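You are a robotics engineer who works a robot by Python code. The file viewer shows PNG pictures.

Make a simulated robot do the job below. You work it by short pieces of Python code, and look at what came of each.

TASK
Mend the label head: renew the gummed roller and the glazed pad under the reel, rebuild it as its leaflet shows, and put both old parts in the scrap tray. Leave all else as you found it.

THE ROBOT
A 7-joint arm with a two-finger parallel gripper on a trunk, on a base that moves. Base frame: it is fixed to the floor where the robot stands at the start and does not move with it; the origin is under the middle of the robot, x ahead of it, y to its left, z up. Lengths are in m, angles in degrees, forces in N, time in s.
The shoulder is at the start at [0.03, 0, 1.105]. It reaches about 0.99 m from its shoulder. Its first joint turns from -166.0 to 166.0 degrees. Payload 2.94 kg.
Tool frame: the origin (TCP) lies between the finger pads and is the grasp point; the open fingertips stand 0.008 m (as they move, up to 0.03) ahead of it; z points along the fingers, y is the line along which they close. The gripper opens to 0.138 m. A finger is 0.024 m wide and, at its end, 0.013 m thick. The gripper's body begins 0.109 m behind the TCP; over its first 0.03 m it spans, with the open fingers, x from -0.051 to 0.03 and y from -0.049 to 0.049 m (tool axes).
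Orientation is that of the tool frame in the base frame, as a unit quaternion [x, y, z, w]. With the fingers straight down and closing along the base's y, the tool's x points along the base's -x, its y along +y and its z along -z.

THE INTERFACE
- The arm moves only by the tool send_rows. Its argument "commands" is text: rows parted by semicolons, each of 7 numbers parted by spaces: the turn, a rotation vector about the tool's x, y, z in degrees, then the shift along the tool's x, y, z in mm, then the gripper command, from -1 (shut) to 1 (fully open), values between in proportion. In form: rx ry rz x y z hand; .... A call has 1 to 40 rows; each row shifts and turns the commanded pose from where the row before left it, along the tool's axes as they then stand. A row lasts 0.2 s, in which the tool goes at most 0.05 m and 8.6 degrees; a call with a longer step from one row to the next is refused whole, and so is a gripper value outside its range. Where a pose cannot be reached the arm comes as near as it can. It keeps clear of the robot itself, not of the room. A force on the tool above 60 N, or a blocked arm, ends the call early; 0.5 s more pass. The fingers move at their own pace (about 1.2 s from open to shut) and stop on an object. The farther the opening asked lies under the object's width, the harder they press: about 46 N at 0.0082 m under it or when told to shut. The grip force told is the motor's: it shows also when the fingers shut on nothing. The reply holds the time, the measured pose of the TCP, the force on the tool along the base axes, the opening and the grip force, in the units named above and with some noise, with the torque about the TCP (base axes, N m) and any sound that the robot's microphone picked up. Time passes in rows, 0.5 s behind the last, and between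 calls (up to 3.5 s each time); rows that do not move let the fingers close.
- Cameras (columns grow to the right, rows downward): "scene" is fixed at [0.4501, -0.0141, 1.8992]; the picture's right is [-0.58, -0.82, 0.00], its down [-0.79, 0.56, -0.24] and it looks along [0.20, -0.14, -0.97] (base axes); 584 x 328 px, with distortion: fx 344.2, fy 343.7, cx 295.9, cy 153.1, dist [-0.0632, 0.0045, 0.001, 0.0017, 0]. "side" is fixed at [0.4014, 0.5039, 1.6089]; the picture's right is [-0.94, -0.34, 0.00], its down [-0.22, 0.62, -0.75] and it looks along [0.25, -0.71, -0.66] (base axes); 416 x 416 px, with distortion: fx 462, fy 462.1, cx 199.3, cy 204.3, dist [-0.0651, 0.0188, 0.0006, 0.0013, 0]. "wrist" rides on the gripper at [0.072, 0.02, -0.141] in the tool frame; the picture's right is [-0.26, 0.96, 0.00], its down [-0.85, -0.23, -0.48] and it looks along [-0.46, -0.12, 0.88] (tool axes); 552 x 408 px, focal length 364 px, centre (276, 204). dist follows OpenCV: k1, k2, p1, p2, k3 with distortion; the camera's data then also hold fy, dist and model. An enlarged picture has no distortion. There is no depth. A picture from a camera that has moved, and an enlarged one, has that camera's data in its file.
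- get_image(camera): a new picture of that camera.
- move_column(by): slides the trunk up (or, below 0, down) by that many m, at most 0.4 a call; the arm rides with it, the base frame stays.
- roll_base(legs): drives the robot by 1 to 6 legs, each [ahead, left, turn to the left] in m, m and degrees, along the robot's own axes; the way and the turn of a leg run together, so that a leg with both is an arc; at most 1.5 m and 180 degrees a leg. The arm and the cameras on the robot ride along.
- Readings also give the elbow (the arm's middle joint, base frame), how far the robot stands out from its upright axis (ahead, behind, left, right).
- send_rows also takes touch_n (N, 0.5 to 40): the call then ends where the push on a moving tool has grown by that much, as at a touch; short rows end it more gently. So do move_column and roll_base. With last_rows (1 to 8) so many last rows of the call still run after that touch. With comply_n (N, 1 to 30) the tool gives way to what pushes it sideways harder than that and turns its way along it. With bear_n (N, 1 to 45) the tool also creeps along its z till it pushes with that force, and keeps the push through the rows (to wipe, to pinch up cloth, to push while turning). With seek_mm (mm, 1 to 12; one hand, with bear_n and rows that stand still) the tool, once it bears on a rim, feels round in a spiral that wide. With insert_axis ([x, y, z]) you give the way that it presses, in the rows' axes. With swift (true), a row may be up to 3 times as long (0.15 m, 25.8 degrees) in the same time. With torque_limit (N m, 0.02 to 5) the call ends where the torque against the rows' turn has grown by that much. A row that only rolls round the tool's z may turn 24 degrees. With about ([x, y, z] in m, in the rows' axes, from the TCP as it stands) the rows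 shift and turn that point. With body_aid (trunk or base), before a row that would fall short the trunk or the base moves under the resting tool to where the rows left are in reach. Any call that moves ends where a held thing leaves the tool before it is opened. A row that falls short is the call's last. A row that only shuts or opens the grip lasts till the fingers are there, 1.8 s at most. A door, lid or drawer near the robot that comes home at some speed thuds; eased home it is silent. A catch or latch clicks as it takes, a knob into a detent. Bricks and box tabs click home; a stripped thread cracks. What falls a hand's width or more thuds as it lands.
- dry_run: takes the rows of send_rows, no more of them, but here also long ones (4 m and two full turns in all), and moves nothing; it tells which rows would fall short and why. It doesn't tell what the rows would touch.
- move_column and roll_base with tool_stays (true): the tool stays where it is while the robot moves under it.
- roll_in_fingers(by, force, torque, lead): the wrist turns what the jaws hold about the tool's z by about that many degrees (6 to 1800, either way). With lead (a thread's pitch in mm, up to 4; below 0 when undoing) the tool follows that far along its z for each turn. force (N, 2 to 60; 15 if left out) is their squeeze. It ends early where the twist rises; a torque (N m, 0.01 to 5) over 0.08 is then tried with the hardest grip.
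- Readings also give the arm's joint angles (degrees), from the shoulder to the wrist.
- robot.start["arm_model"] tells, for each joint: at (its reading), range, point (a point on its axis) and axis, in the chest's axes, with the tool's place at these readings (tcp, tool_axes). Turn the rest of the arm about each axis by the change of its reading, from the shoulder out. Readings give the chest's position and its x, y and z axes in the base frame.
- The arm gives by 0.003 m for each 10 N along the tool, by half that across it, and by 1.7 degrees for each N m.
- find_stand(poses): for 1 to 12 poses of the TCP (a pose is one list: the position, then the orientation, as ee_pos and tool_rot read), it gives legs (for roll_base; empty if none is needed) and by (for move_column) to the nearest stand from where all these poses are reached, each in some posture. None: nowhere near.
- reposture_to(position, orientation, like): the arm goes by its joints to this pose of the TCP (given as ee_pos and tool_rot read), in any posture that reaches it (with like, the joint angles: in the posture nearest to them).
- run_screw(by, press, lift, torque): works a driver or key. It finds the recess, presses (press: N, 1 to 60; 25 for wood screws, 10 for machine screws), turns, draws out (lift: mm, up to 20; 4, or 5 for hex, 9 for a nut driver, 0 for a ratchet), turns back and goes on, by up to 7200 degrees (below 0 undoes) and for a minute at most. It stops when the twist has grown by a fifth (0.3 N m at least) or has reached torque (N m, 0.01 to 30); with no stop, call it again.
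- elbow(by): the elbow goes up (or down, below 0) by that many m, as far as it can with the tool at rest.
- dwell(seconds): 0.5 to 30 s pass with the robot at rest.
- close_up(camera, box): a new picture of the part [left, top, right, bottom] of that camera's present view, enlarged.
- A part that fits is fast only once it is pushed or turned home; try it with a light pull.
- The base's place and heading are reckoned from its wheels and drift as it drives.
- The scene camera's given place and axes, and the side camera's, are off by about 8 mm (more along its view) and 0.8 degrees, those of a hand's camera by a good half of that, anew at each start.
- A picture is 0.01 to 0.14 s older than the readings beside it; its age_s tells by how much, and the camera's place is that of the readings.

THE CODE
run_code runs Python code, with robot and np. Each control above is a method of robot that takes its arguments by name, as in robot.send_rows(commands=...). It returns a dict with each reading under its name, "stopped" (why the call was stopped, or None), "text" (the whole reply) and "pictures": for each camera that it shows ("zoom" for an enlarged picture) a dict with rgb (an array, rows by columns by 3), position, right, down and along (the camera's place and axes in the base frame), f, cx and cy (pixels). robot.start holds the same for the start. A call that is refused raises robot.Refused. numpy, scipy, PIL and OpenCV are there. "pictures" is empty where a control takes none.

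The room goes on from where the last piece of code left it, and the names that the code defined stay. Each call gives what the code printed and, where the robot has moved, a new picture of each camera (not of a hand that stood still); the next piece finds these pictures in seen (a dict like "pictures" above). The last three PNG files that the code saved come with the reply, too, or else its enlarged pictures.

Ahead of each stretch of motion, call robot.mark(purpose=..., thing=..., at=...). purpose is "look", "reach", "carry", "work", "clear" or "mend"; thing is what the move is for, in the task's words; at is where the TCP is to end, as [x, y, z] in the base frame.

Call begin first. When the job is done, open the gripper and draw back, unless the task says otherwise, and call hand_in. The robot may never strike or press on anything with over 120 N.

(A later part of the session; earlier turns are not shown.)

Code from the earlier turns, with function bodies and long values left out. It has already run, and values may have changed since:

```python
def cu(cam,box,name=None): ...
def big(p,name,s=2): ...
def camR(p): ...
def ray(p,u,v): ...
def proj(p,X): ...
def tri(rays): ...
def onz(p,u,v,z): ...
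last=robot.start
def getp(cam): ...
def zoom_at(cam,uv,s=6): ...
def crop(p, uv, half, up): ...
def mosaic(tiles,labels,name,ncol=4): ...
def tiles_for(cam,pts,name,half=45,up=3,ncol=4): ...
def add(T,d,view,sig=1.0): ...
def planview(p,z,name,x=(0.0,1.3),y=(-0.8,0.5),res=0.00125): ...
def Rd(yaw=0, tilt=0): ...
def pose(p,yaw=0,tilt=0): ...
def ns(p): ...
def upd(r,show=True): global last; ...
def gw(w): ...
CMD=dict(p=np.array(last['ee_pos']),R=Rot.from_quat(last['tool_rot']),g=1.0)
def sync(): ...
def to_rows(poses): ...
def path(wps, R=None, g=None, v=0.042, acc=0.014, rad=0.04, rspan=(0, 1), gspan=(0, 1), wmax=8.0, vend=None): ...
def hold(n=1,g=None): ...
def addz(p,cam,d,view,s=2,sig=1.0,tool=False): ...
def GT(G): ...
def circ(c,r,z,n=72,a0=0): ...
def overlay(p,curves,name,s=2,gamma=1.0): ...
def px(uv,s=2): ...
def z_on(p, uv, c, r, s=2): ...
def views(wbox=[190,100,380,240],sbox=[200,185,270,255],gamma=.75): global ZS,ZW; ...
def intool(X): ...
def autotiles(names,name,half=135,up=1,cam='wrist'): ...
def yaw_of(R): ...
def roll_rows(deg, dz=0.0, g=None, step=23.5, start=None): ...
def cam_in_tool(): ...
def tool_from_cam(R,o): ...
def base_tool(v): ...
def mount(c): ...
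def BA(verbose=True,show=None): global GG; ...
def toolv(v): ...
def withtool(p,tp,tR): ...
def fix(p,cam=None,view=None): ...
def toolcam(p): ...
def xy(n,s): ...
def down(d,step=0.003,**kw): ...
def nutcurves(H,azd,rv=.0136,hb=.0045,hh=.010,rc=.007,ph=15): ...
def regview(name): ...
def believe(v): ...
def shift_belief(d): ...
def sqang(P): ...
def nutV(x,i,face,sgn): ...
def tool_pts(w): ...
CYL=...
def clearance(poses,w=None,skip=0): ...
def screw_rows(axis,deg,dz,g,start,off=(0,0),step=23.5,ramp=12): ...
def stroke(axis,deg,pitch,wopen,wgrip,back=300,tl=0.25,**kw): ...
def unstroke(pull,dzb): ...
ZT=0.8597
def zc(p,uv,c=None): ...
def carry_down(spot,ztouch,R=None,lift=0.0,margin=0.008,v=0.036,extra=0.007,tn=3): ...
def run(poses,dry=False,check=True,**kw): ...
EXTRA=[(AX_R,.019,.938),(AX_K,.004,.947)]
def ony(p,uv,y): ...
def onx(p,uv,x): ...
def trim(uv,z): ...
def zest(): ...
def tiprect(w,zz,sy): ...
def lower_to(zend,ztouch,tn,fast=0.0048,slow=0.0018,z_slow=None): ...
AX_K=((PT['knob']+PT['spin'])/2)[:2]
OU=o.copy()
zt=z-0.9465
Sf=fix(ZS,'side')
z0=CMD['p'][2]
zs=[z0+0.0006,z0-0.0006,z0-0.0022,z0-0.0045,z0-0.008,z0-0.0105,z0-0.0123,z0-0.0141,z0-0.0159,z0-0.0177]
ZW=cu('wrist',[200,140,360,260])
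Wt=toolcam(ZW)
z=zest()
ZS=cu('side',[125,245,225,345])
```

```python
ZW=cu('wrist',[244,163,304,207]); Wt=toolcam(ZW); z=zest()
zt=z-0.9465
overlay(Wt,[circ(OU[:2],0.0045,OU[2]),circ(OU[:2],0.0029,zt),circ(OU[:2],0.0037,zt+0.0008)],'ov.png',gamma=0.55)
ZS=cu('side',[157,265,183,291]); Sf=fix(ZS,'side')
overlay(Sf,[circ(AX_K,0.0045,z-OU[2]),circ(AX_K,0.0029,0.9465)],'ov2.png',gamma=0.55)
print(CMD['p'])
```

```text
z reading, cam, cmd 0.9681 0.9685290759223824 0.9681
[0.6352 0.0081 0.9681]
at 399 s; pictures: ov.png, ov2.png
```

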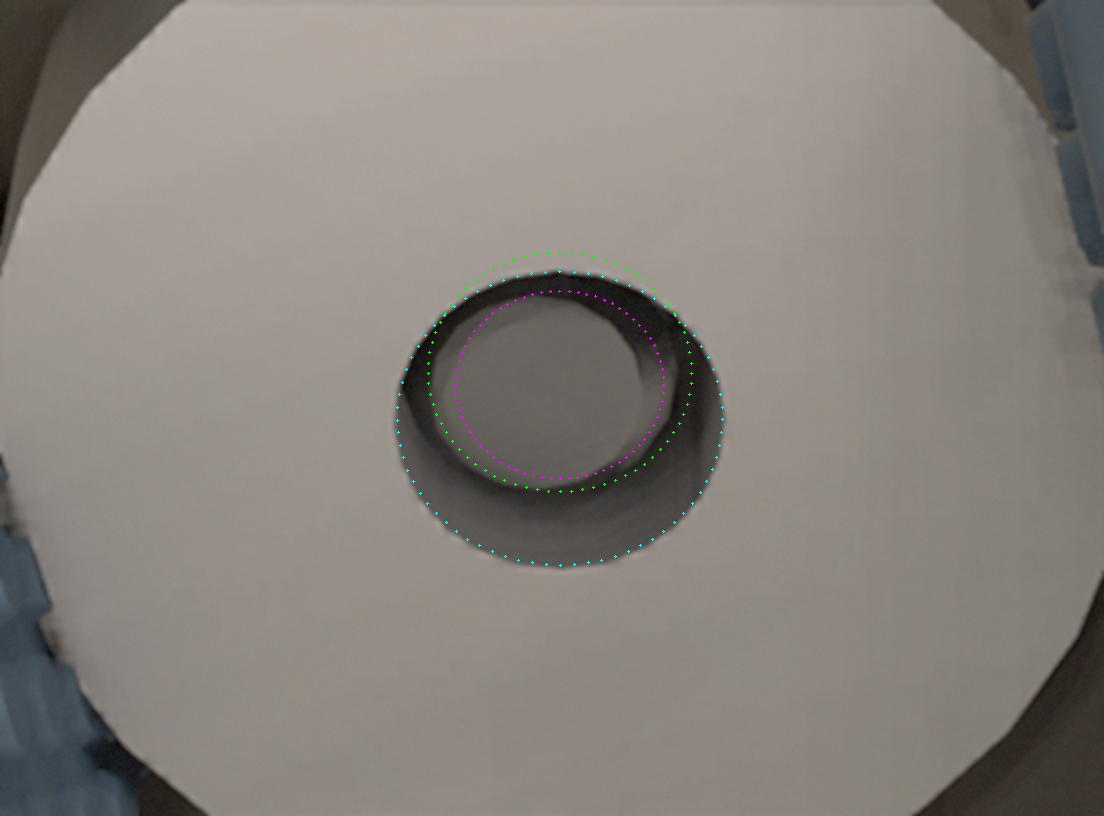

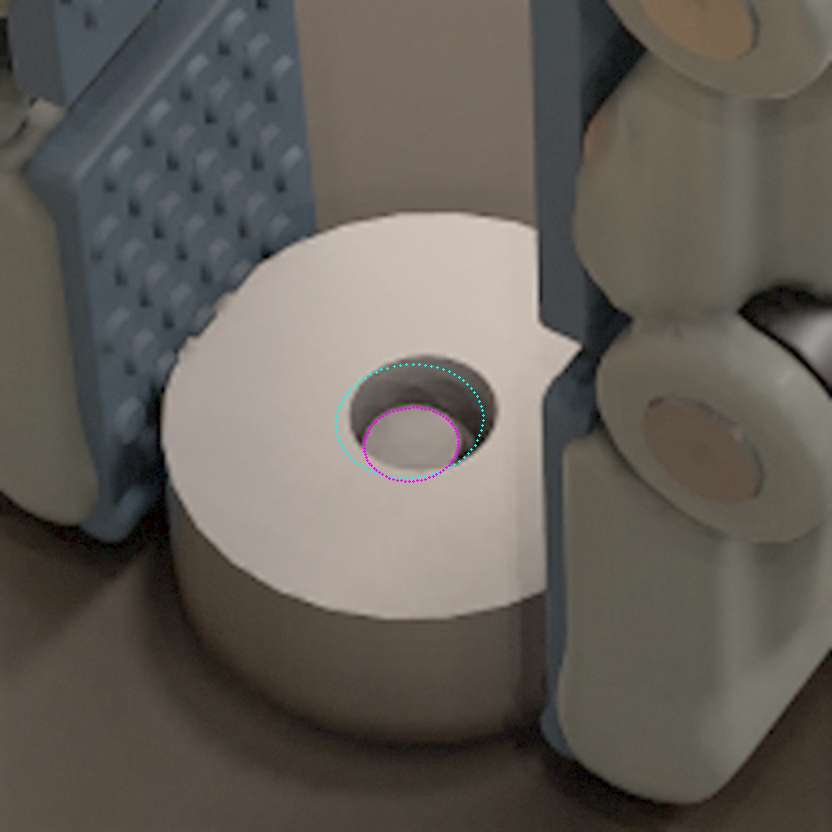

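```python
robot.mark(purpose='work',thing='upper flange',at=[0.6352,0.0081,0.9547])
p0=CMD['p'].copy()
pl=[(p0+np.array([0.00065,0.00055,0])*u,CMD['R'],CMD['g']) for u in (0.35,0.7,1.0,1,1,1,1,1)]
r=run(pl,bear_n=5)
print(last['text'])
ZS=cu('side',[125,245,225,345])
```

```text
t 400.6 p [0.6347 0.0079 0.9583] yaw 79.9 zax [ 0.0028 -0.0002] w 0.0309 gf 40.3 F [0.7, 0.2, -0.7] mean [0.35, -0.18, -0.95] T [-0.02, 0.01, 0.02]
   rows 8 err mm [0. 0. 0.] q [24.6, -2.6, 2.9, 140.3, 0.1, 42.2, -101.8]  {}
t: 400.6
ee_pos: [0.6347, 0.0079, 0.9583]
tool_rot: [-0.642, 0.767, -0.001, 0.001]
wrist_force: [0.7, 0.2, -0.7]
mean force: [0.35, -0.18, -0.95]
wrist_torque: [-0.02, 0.01, 0.02]
width: 0.0309
grasp_force: 40.3
joint angles: [24.6, -2.6, 2.9, 140.3, 0.1, 42.2, -101.8]
elbow: [0.3886, 0.1055, 1.4645]
joints allow a turn about the tool's z of: [270.0, -70.0]
trunk travel left (down, up): [-0.326, 0.128]
robot x, y, heading: [0.345, 0.1097, 0.0]
stands out: [0.341, 0.283, 0.283, 0.283]
chest position: [0.3463, 0.1117, 1.1058]
chest axes: [[1.0, 0.0008, -0.0001], [-0.0008, 1.0, 0.0], [0.0001, 0.0, 1.0]]
at 401 s; pictures: scene, wrist, side, 533_zoom.png
```

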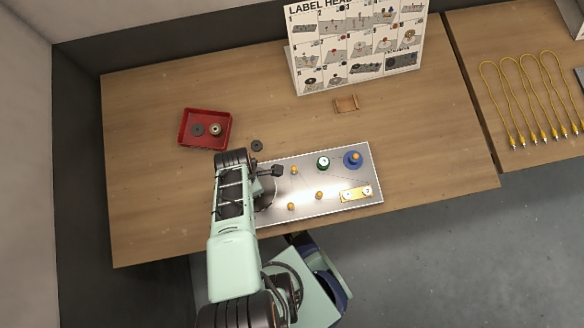

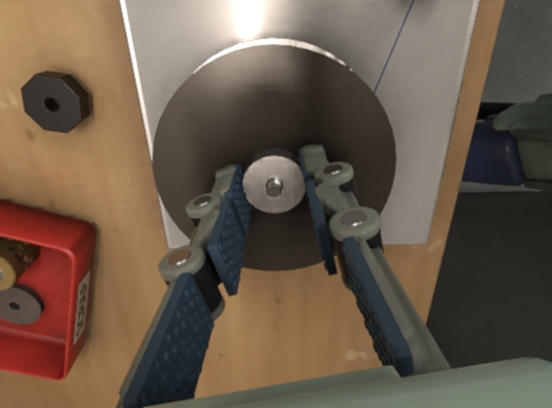

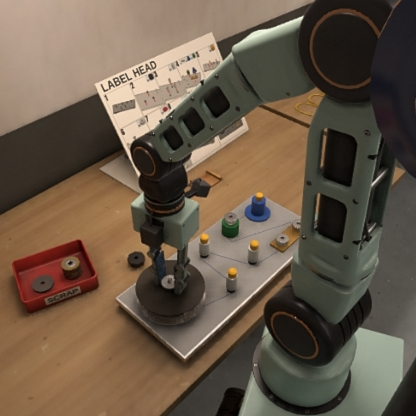

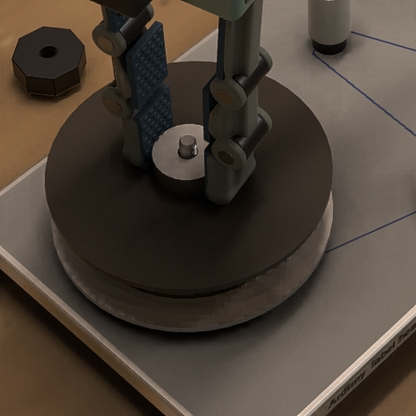

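```python
r=down(0.0072,0.0018,touch_n=5)
ZW=cu('wrist',[200,140,360,260]); Wt=toolcam(ZW); z=zest()
ZS=cu('side',[125,245,225,345]); Sf=fix(ZS,'side')
overlay(Sf,[circ(AX_K,0.016,0.9358),circ(AX_K,0.065,0.9235),circ(AX_K,0.0029,0.9465)],'ov2.png',gamma=0.6)
```

```text
t 401.9 p [0.6351 0.0088 0.9554] yaw 79.9 zax [ 0.0026 -0.0031] w 0.0309 gf 40.5 F [-0.3, 0.3, -0.1] mean None T [-0.01, -0.02, 0.01]
   rows 4 err mm [0.4 0.9 0. ] q [24.6, -2.2, 2.9, 140.5, 0.1, 41.6, -101.7] STOP: stopped in row 4: the force on the tool changed by as much as was asked; the commanded pose now lies on the row's line, as far along as the tool got {}
z reading, cam, cmd 0.9554 0.9558261975133948 0.9554
at 402 s; pictures: scene, wrist, side, ov2.png
```

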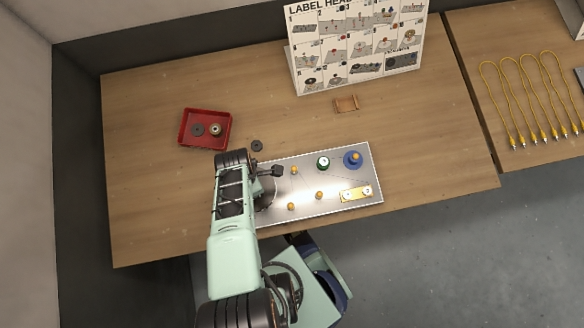

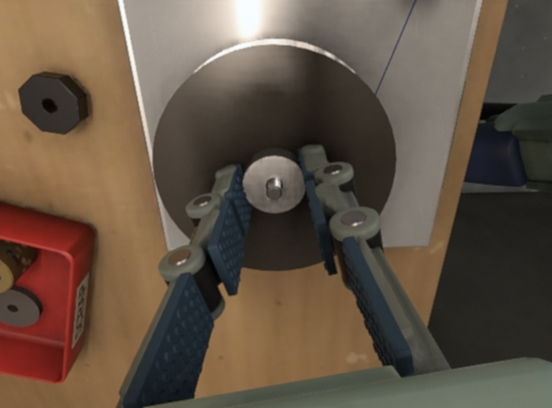

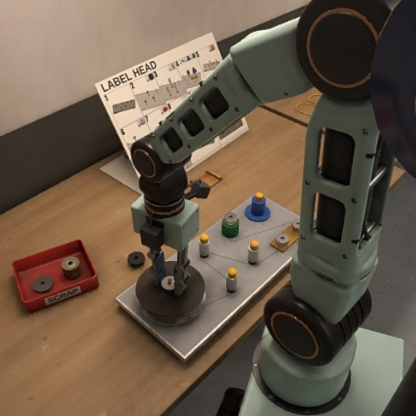

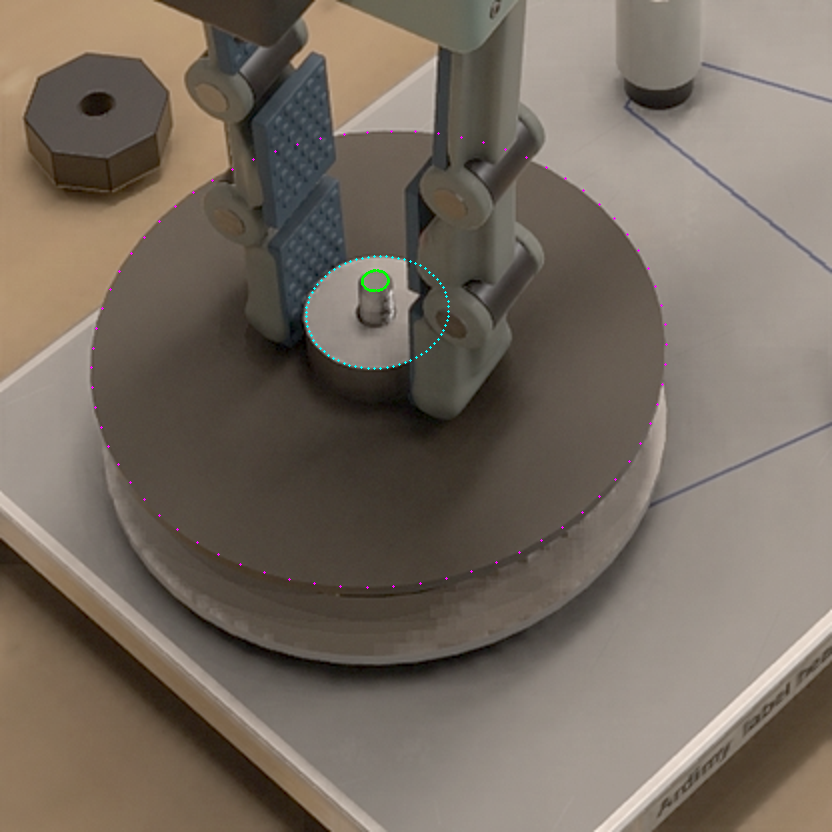

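```python
K=np.array([0.7502,-0.0738])
print(CYL,EXTRA)
p0=CMD['p'].copy()
robot.mark(purpose='clear',thing='upper flange',at=[p0[0],p0[1],0.985])
r=run(hold(1,gw(0.05)))
robot.mark(purpose='reach',thing='reel knob',at=[K[0],K[1],0.8925])
pl=path([np.r_[p0[:2],0.989],np.r_[K,0.985],np.r_[K,0.915]],R=Rd(100,0),g=gw(0.052),rspan=(0.15,0.75),rad=0.035,v=0.036,acc=0.012,vend=0.009)
pl=path([np.r_[p0[:2],0.990],np.r_[p0[:2]+(K-p0[:2])*0.3,0.988],np.r_[K,0.965],np.r_[K,0.914]],R=Rd(100,0),g=gw(0.052),rspan=(0.15,0.75),rad=0.025,v=0.036,acc=0.012,vend=0.009)
print(clearance(pl))
print(robot.dry_run(commands=to_rows(pl))['text'])
for p,R,g in pl: print(p.round(3),np.linalg.norm(p[:2]-AX_K).round(3))
```

```text
[(array([ 0.5399, -0.283 ]), 0.016, 0.948), (array([ 0.5399, -0.283 ]), 0.031, 0.895), (array([ 0.5326, -0.0505]), 0.011, 0.948), (array([ 0.6123, -0.1182]), 0.011, 0.948), (array([ 0.5124, -0.1344]), 0.011, 0.948), (array([ 0.4664, -0.2015]), 0.014, 0.912), (array([ 0.4423, -0.2563]), 0.014, 0.912)] [(array([ 0.5815, -0.2008]), 0.019, 0.938), (array([0.635 , 0.0081]), 0.004, 0.947)]
t 402.4 p [0.6351 0.0089 0.9554] yaw 79.9 zax [ 0.0026 -0.0031] w 0.0501 gf 0.0 F [0.6, -0.7, -0.3] mean [0.11, -0.05, -0.05] T [0.03, 0.01, 0.01]
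   rows 1 err mm [0.4 1.  0. ] q [24.6, -2.2, 2.9, 140.5, 0.1, 41.6, -101.7]  {}
[[ 74  91 100  96  89  82  64  44  31  25]
 [ 44  61  70  65  58  51  38  24  19  19]
 [ 23  21  13  20  48  76  82  83  83  83]]
every row is in reach
[0.635 0.008 0.963] 0.001
[0.637 0.006 0.98 ] 0.003
[ 0.657 -0.008  0.989] 0.027
[ 0.682 -0.025  0.984] 0.057
[ 0.706 -0.043  0.977] 0.088
[ 0.731 -0.06   0.97 ] 0.118
[ 0.748 -0.073  0.953] 0.139
[ 0.75  -0.074  0.933] 0.141
[ 0.75  -0.074  0.919] 0.141
[ 0.75  -0.074  0.914] 0.141
at 402 s; pictures: scene, wrist, side
```

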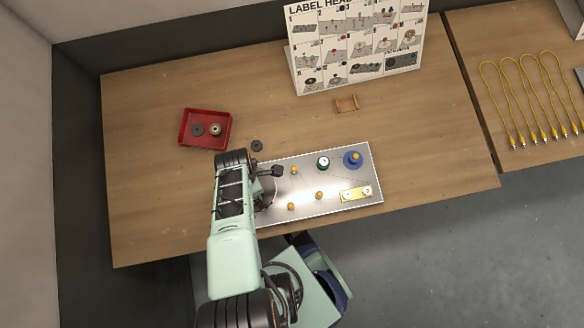

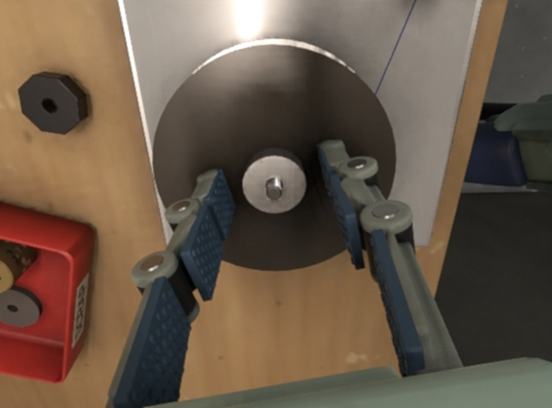

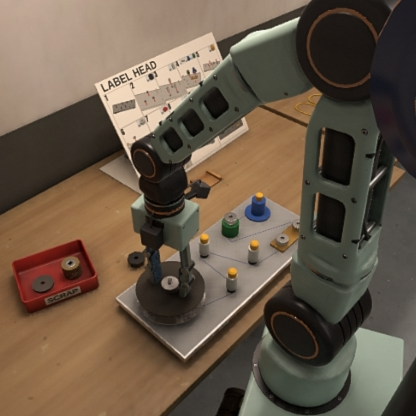

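```python
pl=path([np.r_[p0[:2],0.990],np.r_[p0[:2]+(K-p0[:2])*0.3,0.988],np.r_[K,0.965],np.r_[K,0.8925]],R=Rd(100,0),g=gw(0.052),rspan=(0.15,0.7),rad=0.025,v=0.036,acc=0.012,vend=0.007)
print(clearance(pl))
r=run(pl)
ZW=cu('wrist',[200,130,360,250]); Wt=toolcam(ZW); z=zest()
zt=z-0.8773
def octa(c,a,zz,rot=0):
    Rr=a/np.cos(np.pi/8); V=[np.r_[c[0]+Rr*np.cos(t+np.radians(rot)),c[1]+Rr*np.sin(t+np.radians(rot)),zz] for t in np.pi/8+np.arange(9)*np.pi/4]
    return np.concatenate([np.linspace(V[i],V[i+1],8) for i in range(8)])
overlay(Wt,[octa((0,0),0.0192,zt),circ((0,0),0.0045,zt)],'ov.png',gamma=0.55)
```

```text
[[ 74  92 100  95  88  80  59  36  19   8   4]
 [ 44  61  69  65  57  50  34  20  19  17  14]
 [ 23  21  12  22  52  78  83  83  82  82  82]]
t 405.1 p [ 0.7503 -0.0738  0.894 ] yaw 100.4 zax [-0.0044  0.001 ] w 0.0511 gf 0.1 F [0.4, -0.8, -0.3] mean None T [-0.01, 0.03, 0.02]
   rows 11 err mm [0.1 0.  1.5] q [27.4, 24.1, 1.5, 118.1, -1.0, 38.1, -125.6]  {}
z reading, cam, cmd 0.894 0.8928316854065116 0.8925
at 405 s; pictures: scene, wrist, side, ov.png
```

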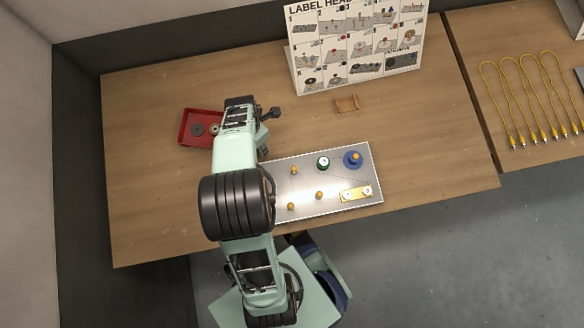

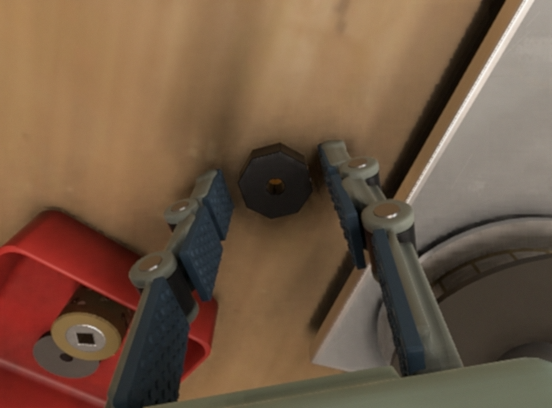

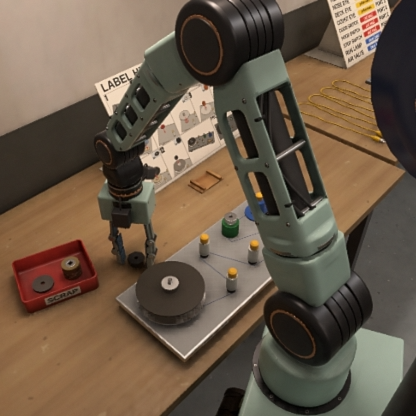

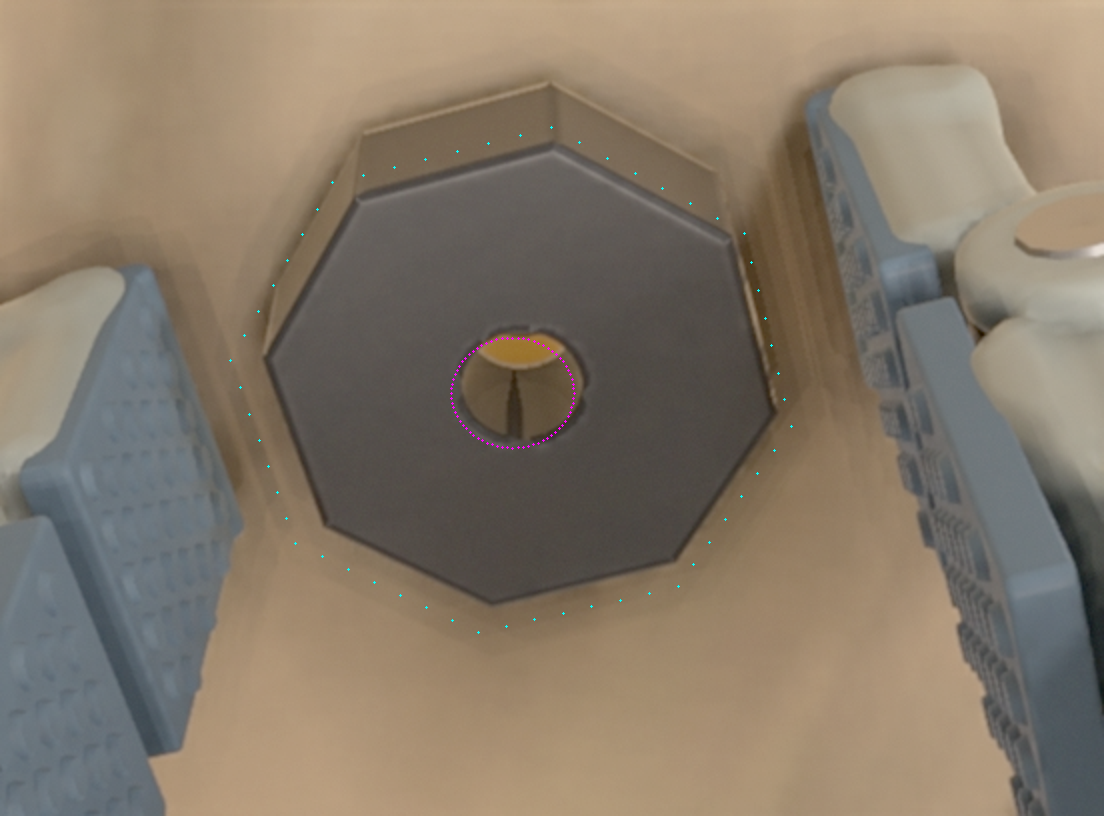

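```python
r=run(hold(1,gw(0.028)))
ZW=cu('wrist',[200,130,360,250]); Wt=toolcam(ZW); z=zest()
zt=z-0.8773
overlay(Wt,[octa((0,0),0.0176,zt),circ((0,0),0.0045,zt)],'ov.png',gamma=0.55)
HK=z-ZT; print(HK,zt)
p0=CMD['p'].copy()
pl=path([np.r_[p0[:2],0.975],np.r_[p0[:2]+(AX_K-p0[:2])*0.55,0.990],np.r_[AX_K,0.9865]],R=Rd(133,0),rspan=(0.2,0.9),rad=0.03,v=0.034,acc=0.012,vend=0.008)
print(clearance(pl))
print(robot.dry_run(commands=to_rows(pl))['text'])
for p,R,g in pl: print(p.round(3),round(p[2]-HK,4),np.linalg.norm(p[:2]-AX_K).round(3))
```

```text
t 405.9 p [ 0.7503 -0.0738  0.894 ] yaw 100.4 zax [-0.0044  0.001 ] w 0.0375 gf 37.0 F [-1.2, 0.7, -0.1] mean [-0.1, 0.19, -0.03] T [-0.01, 0.0, -0.02]
   rows 1 err mm [0.1 0.  1.5] q [27.4, 24.1, 1.5, 118.1, -1.0, 38.1, -125.6]  {}
z reading, cam, cmd 0.894 0.8928283844218067 0.8925
0.03353135376872263 0.015931353768722678
[[ 12  30  60  87  95  99 100  99  98  98]
 [ 26  29  42  59  65  69  70  68  68  68]
 [ 89  95  96  94  72  46  24  14  15  18]]
every row is in reach
[ 0.75  -0.074  0.9  ] 0.8667 0.141
[ 0.75  -0.074  0.919] 0.8856 0.141
[ 0.75  -0.074  0.949] 0.9155 0.141
[ 0.738 -0.065  0.975] 0.9418 0.126
[ 0.714 -0.048  0.984] 0.9502 0.096
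[ 0.688 -0.03   0.988] 0.9545 0.065
[ 0.666 -0.014  0.989] 0.955 0.038
[ 0.65  -0.002  0.987] 0.9539 0.018
[0.639 0.005 0.987] 0.9533 0.005
[0.635 0.008 0.986] 0.953 0.0
at 406 s; pictures: scene, wrist, side, ov.png
```

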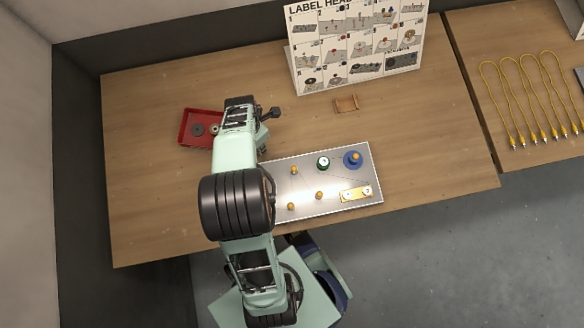

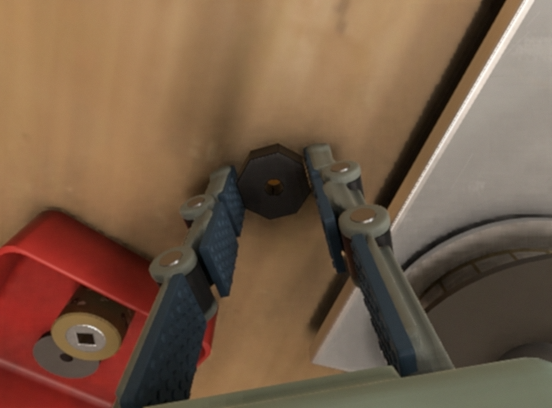

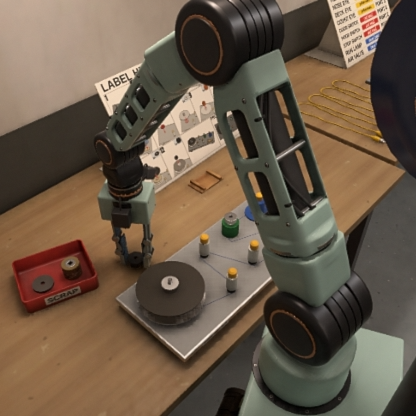

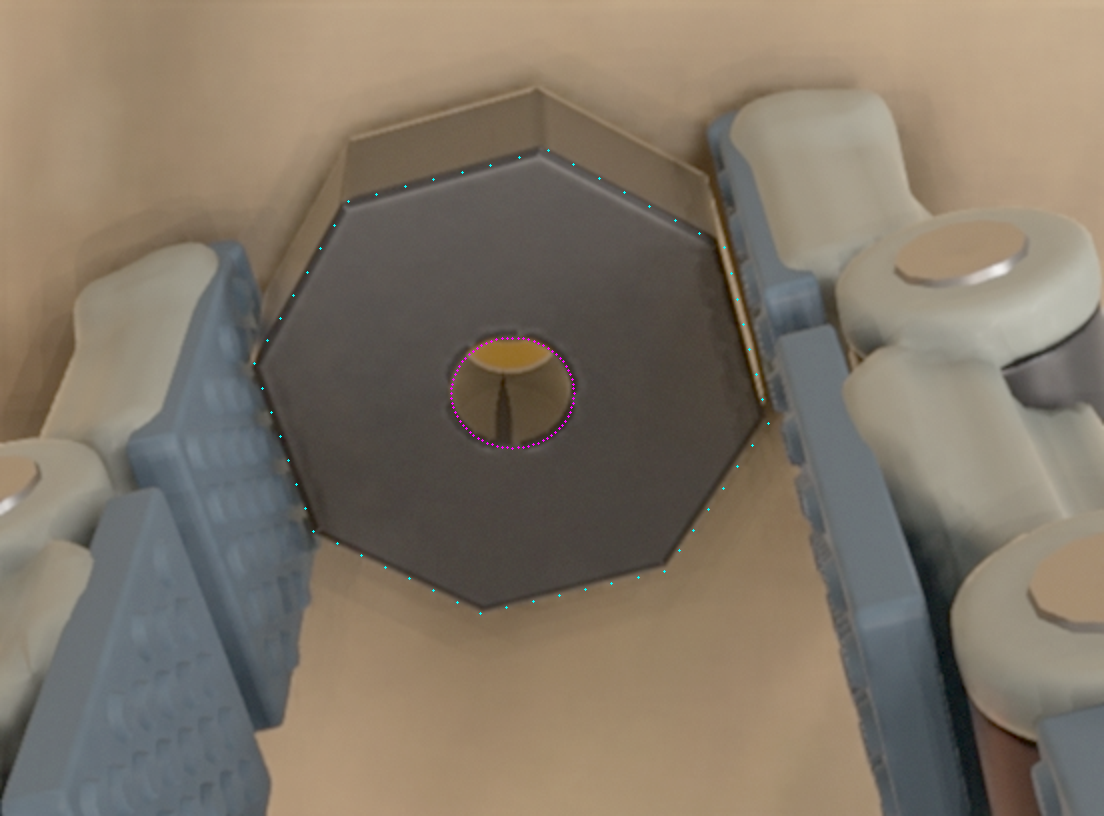

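```python
robot.mark(purpose='carry',thing='reel knob',at=[AX_K[0],AX_K[1],0.975])
pl=path([np.r_[p0[:2],0.975],np.r_[p0[:2]+(AX_K-p0[:2])*0.55,0.990],np.r_[AX_K,0.9855]],R=Rd(133,0),rspan=(0.2,0.9),rad=0.03,v=0.034,acc=0.012,vend=0.008)
r=run(pl)
WP=seen['wrist'] 
ZW=cu('wrist',[200,130,360,250]); Wt=toolcam(ZW); z=zest()
overlay(Wt,[octa((0,0),0.0176,zt),circ((0,0),0.0045,zt),circ((0,0),0.016,z-0.9358),circ((0,0),0.065,z-0.9235)],'ov.png',gamma=0.55)
ZS=cu('side',[145,245,195,295]); Sf=fix(ZS,'side')
overlay(Sf,[circ(AX_K,0.0045,z-zt),circ(AX_K,0.016,0.9358)],'ov2.png',gamma=0.55)
ZW2=cu('wrist',[130,20,420,290]); W2=toolcam(ZW2)
overlay(W2,[circ((0,0),0.065,z-0.9235),circ((0,0),0.016,z-0.9358)],'ov3.png',gamma=0.7)
```

```text
t 408.2 p [0.6353 0.0086 0.9855] yaw 133.0 zax [-0.0018  0.0008] w 0.0375 gf 37.0 F [-0.2, 0.0, 0.0] mean None T [-0.02, -0.03, 0.05]
   rows 10 err mm [0.1 0.5 0. ] q [28.9, -5.9, 6.9, 138.0, 1.1, 47.9, -155.7]  {}
z reading, cam, cmd 0.9855 0.9866514553324119 0.9855
at 408 s; pictures: scene, wrist, side, ov.png, ov2.png, ov3.png
```

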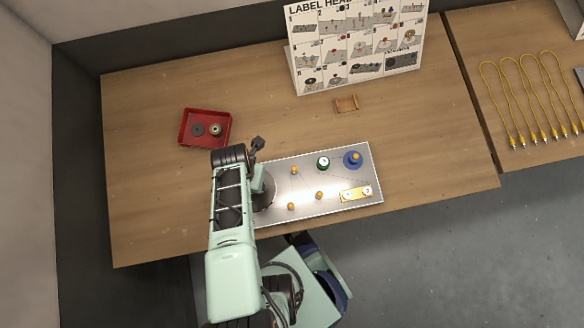

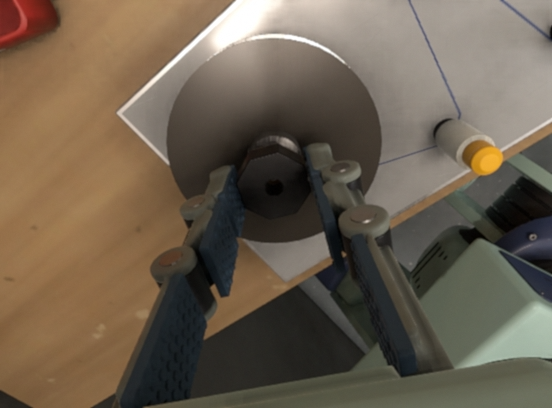

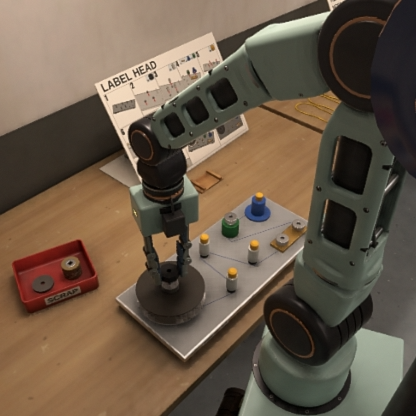

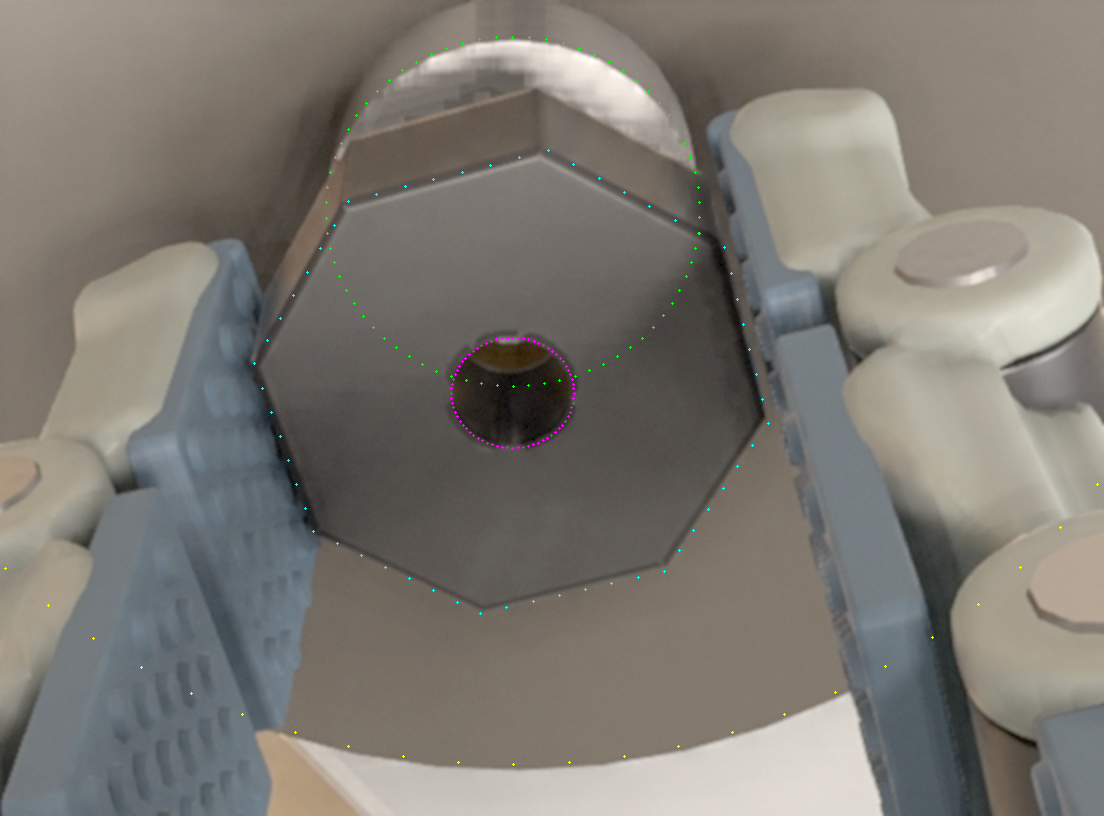

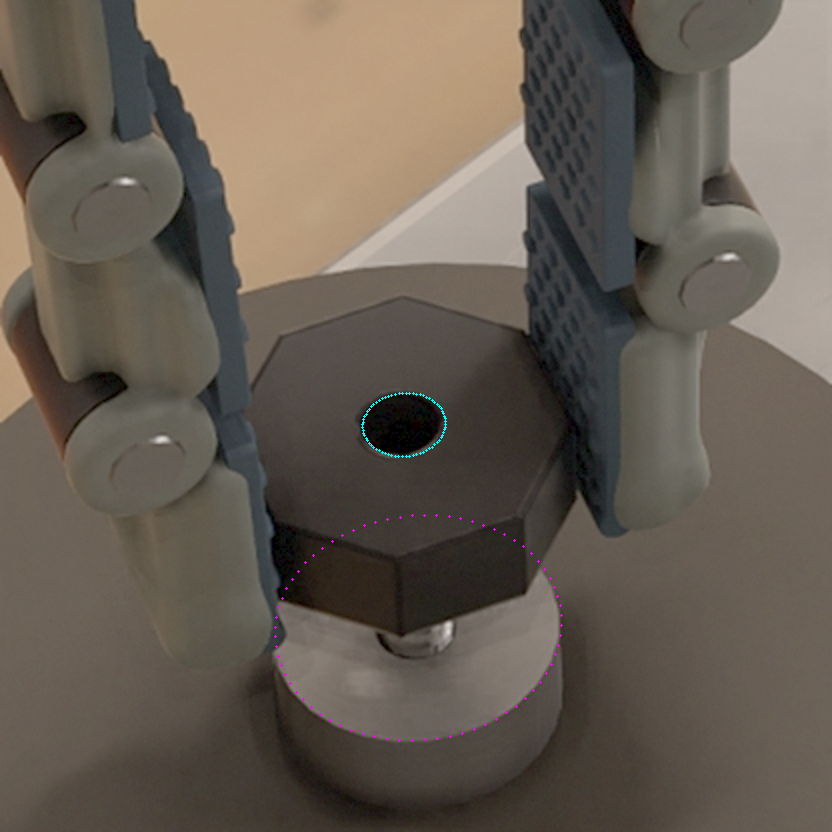

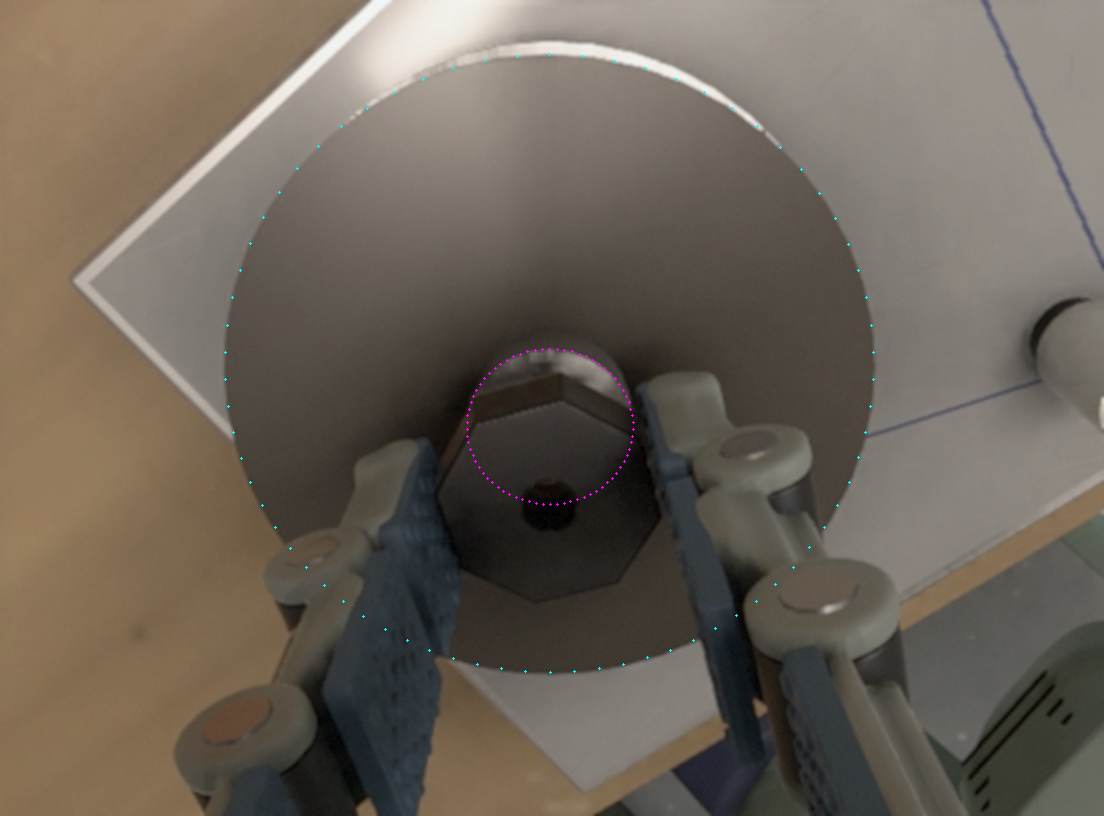

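```python
z0=CMD['p'][2]
zs=[z0-0.003,z0-0.0052]+[z0-0.0052-0.0016*i for i in range(1,7)]
r=run([(np.r_[AX_K,zz],CMD['R'],CMD['g']) for zz in zs],touch_n=4)
ZW=cu('wrist',[200,130,360,250]); Wt=toolcam(ZW); z=zest()
overlay(Wt,[octa((0,0),0.0176,zt),circ((0,0),0.0045,zt),circ((0,0),0.016,z-0.9358),circ((0,0),0.065,z-0.9235)],'ov.png',gamma=0.55)
ZS=cu('side',[145,245,195,295]); Sf=fix(ZS,'side')
overlay(Sf,[circ(AX_K,0.0045,z-zt),circ(AX_K,0.016,0.9358)],'ov2.png',gamma=0.55)
print(z-zt, last["joints allow a turn about the tool's z of"])
```

```text
t 410.3 p [0.6336 0.0093 0.9743] yaw 133.0 zax [-0.0045 -0.0002] w 0.0375 gf 37.4 F [-0.3, 0.5, 0.2] mean None T [-0.04, 0.14, -0.01]
   rows 8 err mm [-1.6  1.2  0. ] q [28.8, -4.4, 7.0, 138.8, 0.7, 45.8, -155.2] STOP: stopped in row 8: the force on the tool changed by as much as was asked; the commanded pose now lies on the row's line, as far along as the tool got {}
z reading, cam, cmd 0.9743 0.9736999385795666 0.9743
0.9581286216631041 [330.0, -10.0]
at 410 s; pictures: scene, wrist, side, ov.png, ov2.png
```

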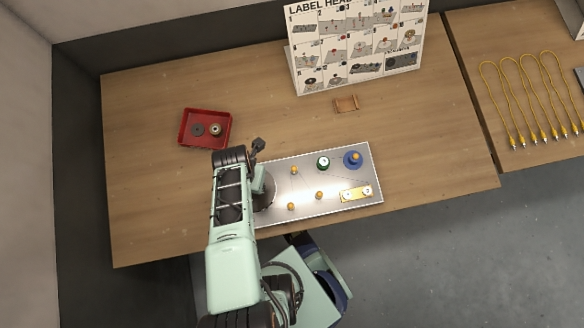

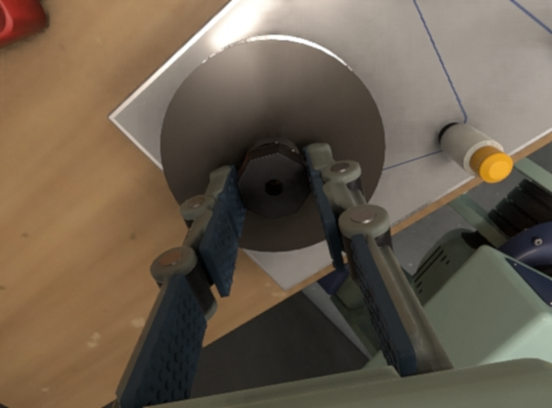

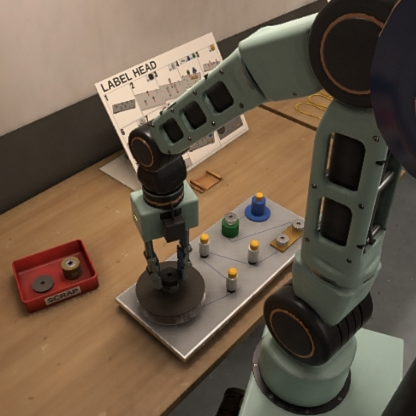

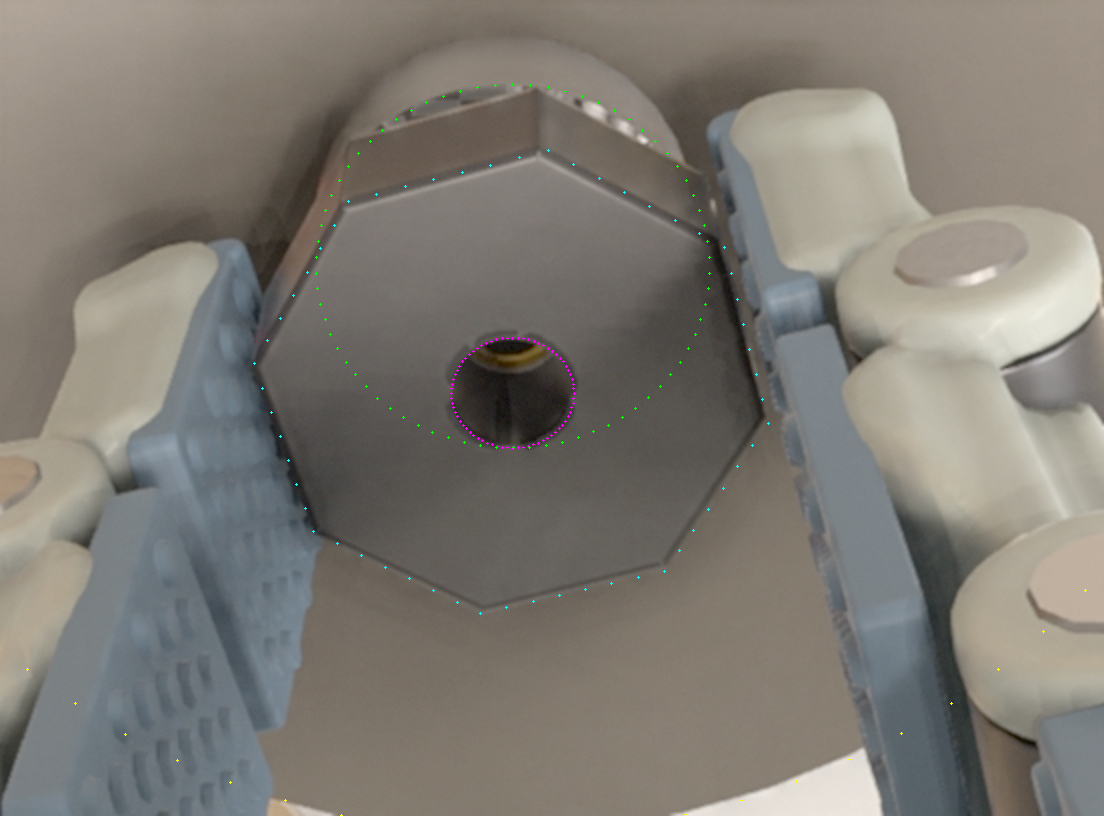

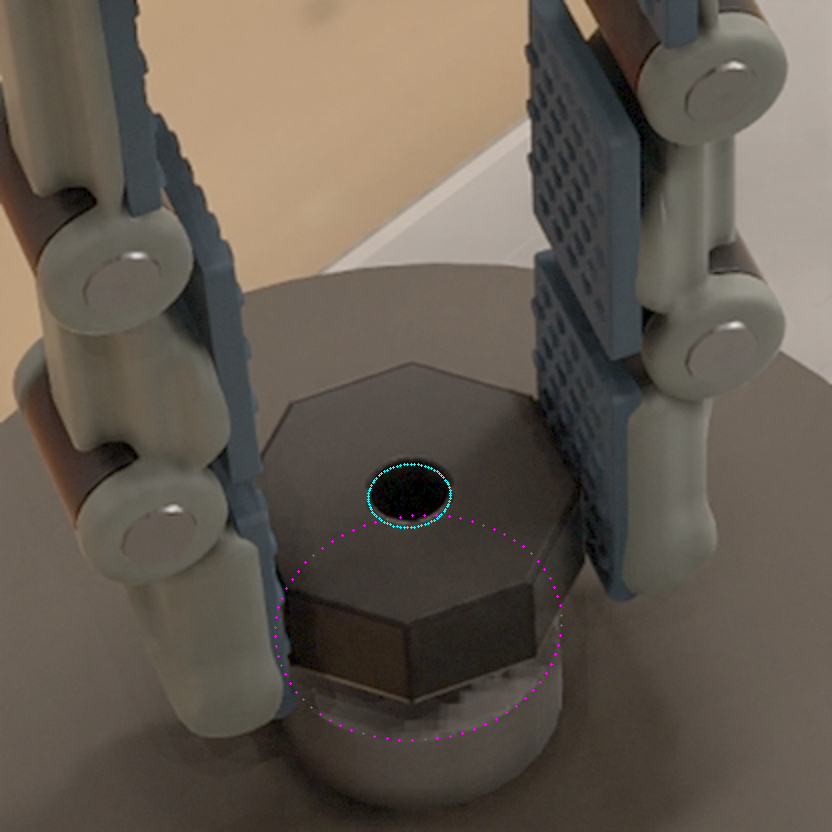

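```python
robot.mark(purpose='work',thing='reel knob',at=[AX_K[0],AX_K[1],0.9695])
st=(CMD['p']+[0,0,-0.001],CMD['R'],CMD['g'])
pl=[st]+screw_rows(np.array(AX_K),315,-315/360*0.00125,CMD['g'],st)
r=run(pl,torque_limit=0.3)
print(last['text'])
def knobz(name='ov2.png',zs=(0.9590,0.9542)):
    S=fix(cu('side',[150,258,190,298]),'side')
    overlay(S,[circ(AX_K,0.0045,q) for q in zs],name,gamma=0.5); return S
Sf=knobz()
```

```text
t 414.0 p [0.6354 0.0086 0.9734] yaw 177.9 zax [ 0.002 -0.002] w 0.0375 gf 37.0 F [-2.7, -0.3, 2.7] mean None T [0.0, -0.01, 0.02]
   rows 16 err mm [0.2 0.5 1.2] q [40.7, -4.6, 18.6, 139.1, 1.7, 45.4, 158.7]  {}
t: 414.0
ee_pos: [0.6354, 0.0086, 0.9734]
tool_rot: [1.0, -0.018, 0.001, 0.001]
wrist_force: [-2.7, -0.3, 2.7]
wrist_torque: [0.0, -0.01, 0.02]
width: 0.0375
grasp_force: 37.0
joint angles: [40.7, -4.6, 18.6, 139.1, 1.7, 45.4, 158.7]
elbow: [0.3882, 0.1159, 1.4664]
joints allow a turn about the tool's z of: [10.0, -330.0]
trunk travel left (down, up): [-0.326, 0.128]
robot x, y, heading: [0.345, 0.1097, 0.0]
stands out: [0.386, 0.283, 0.283, 0.283]
chest position: [0.3451, 0.1113, 1.1063]
chest axes: [[1.0, 0.0008, 0.0005], [-0.0008, 1.0, 0.0], [-0.0005, 0.0, 1.0]]
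at 414 s; pictures: scene, wrist, side, ov2.png
```

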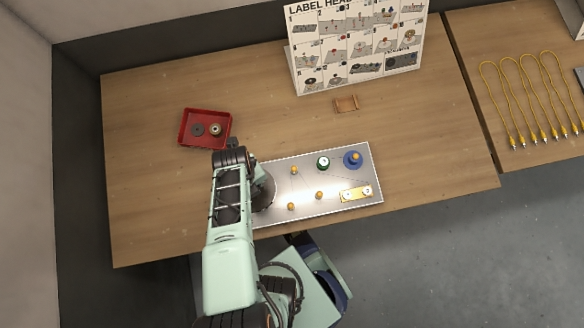

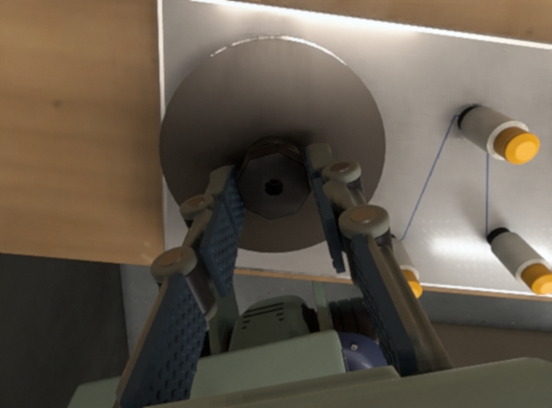

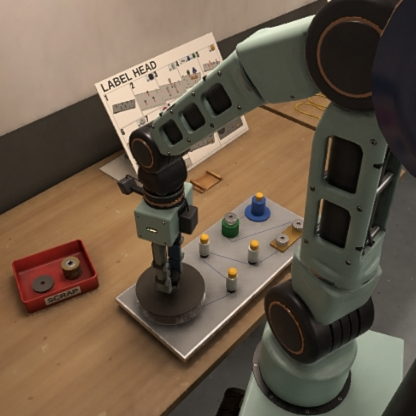

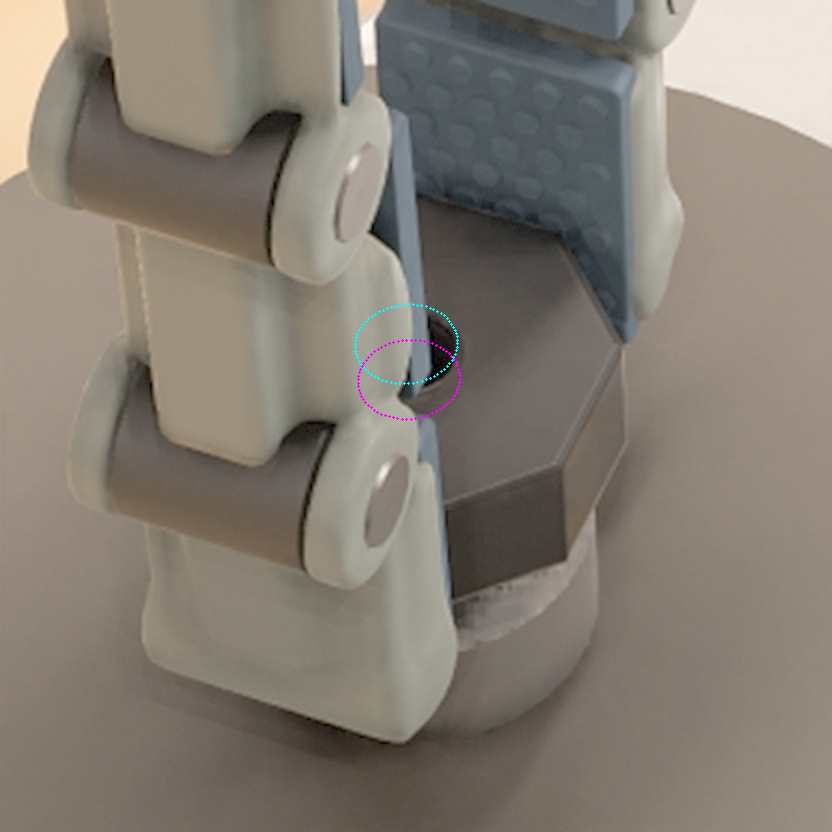

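```python
r=stroke(np.array(AX_K),315,0.00125,0.047,0.029,back=315)
Sf=knobz()
```

```text
t 419.2 p [0.636  0.0091 0.9722] yaw 133.5 zax [-0.0026 -0.001 ] w 0.0375 gf 40.2 F [-0.7, -2.8, 0.6] mean None T [-0.05, 0.03, 0.01]
   rows 17 err mm [ 0.8  1.  -0. ] q [18.8, -4.0, -2.7, 139.0, -0.4, 45.2, -154.6]  {}
t 422.7 p [0.6362 0.0081 0.9715] yaw 178.2 zax [-0.002 -0.002] w 0.0375 gf 40.4 F [-1.9, -4.1, 0.6] mean None T [-0.03, 0.01, 0.04]
   rows 15 err mm [1.  0.  0.4] q [31.7, -4.0, 10.0, 139.2, 0.7, 44.9, 159.7]  {}
at 423 s; pictures: scene, wrist, side, ov2.png
```

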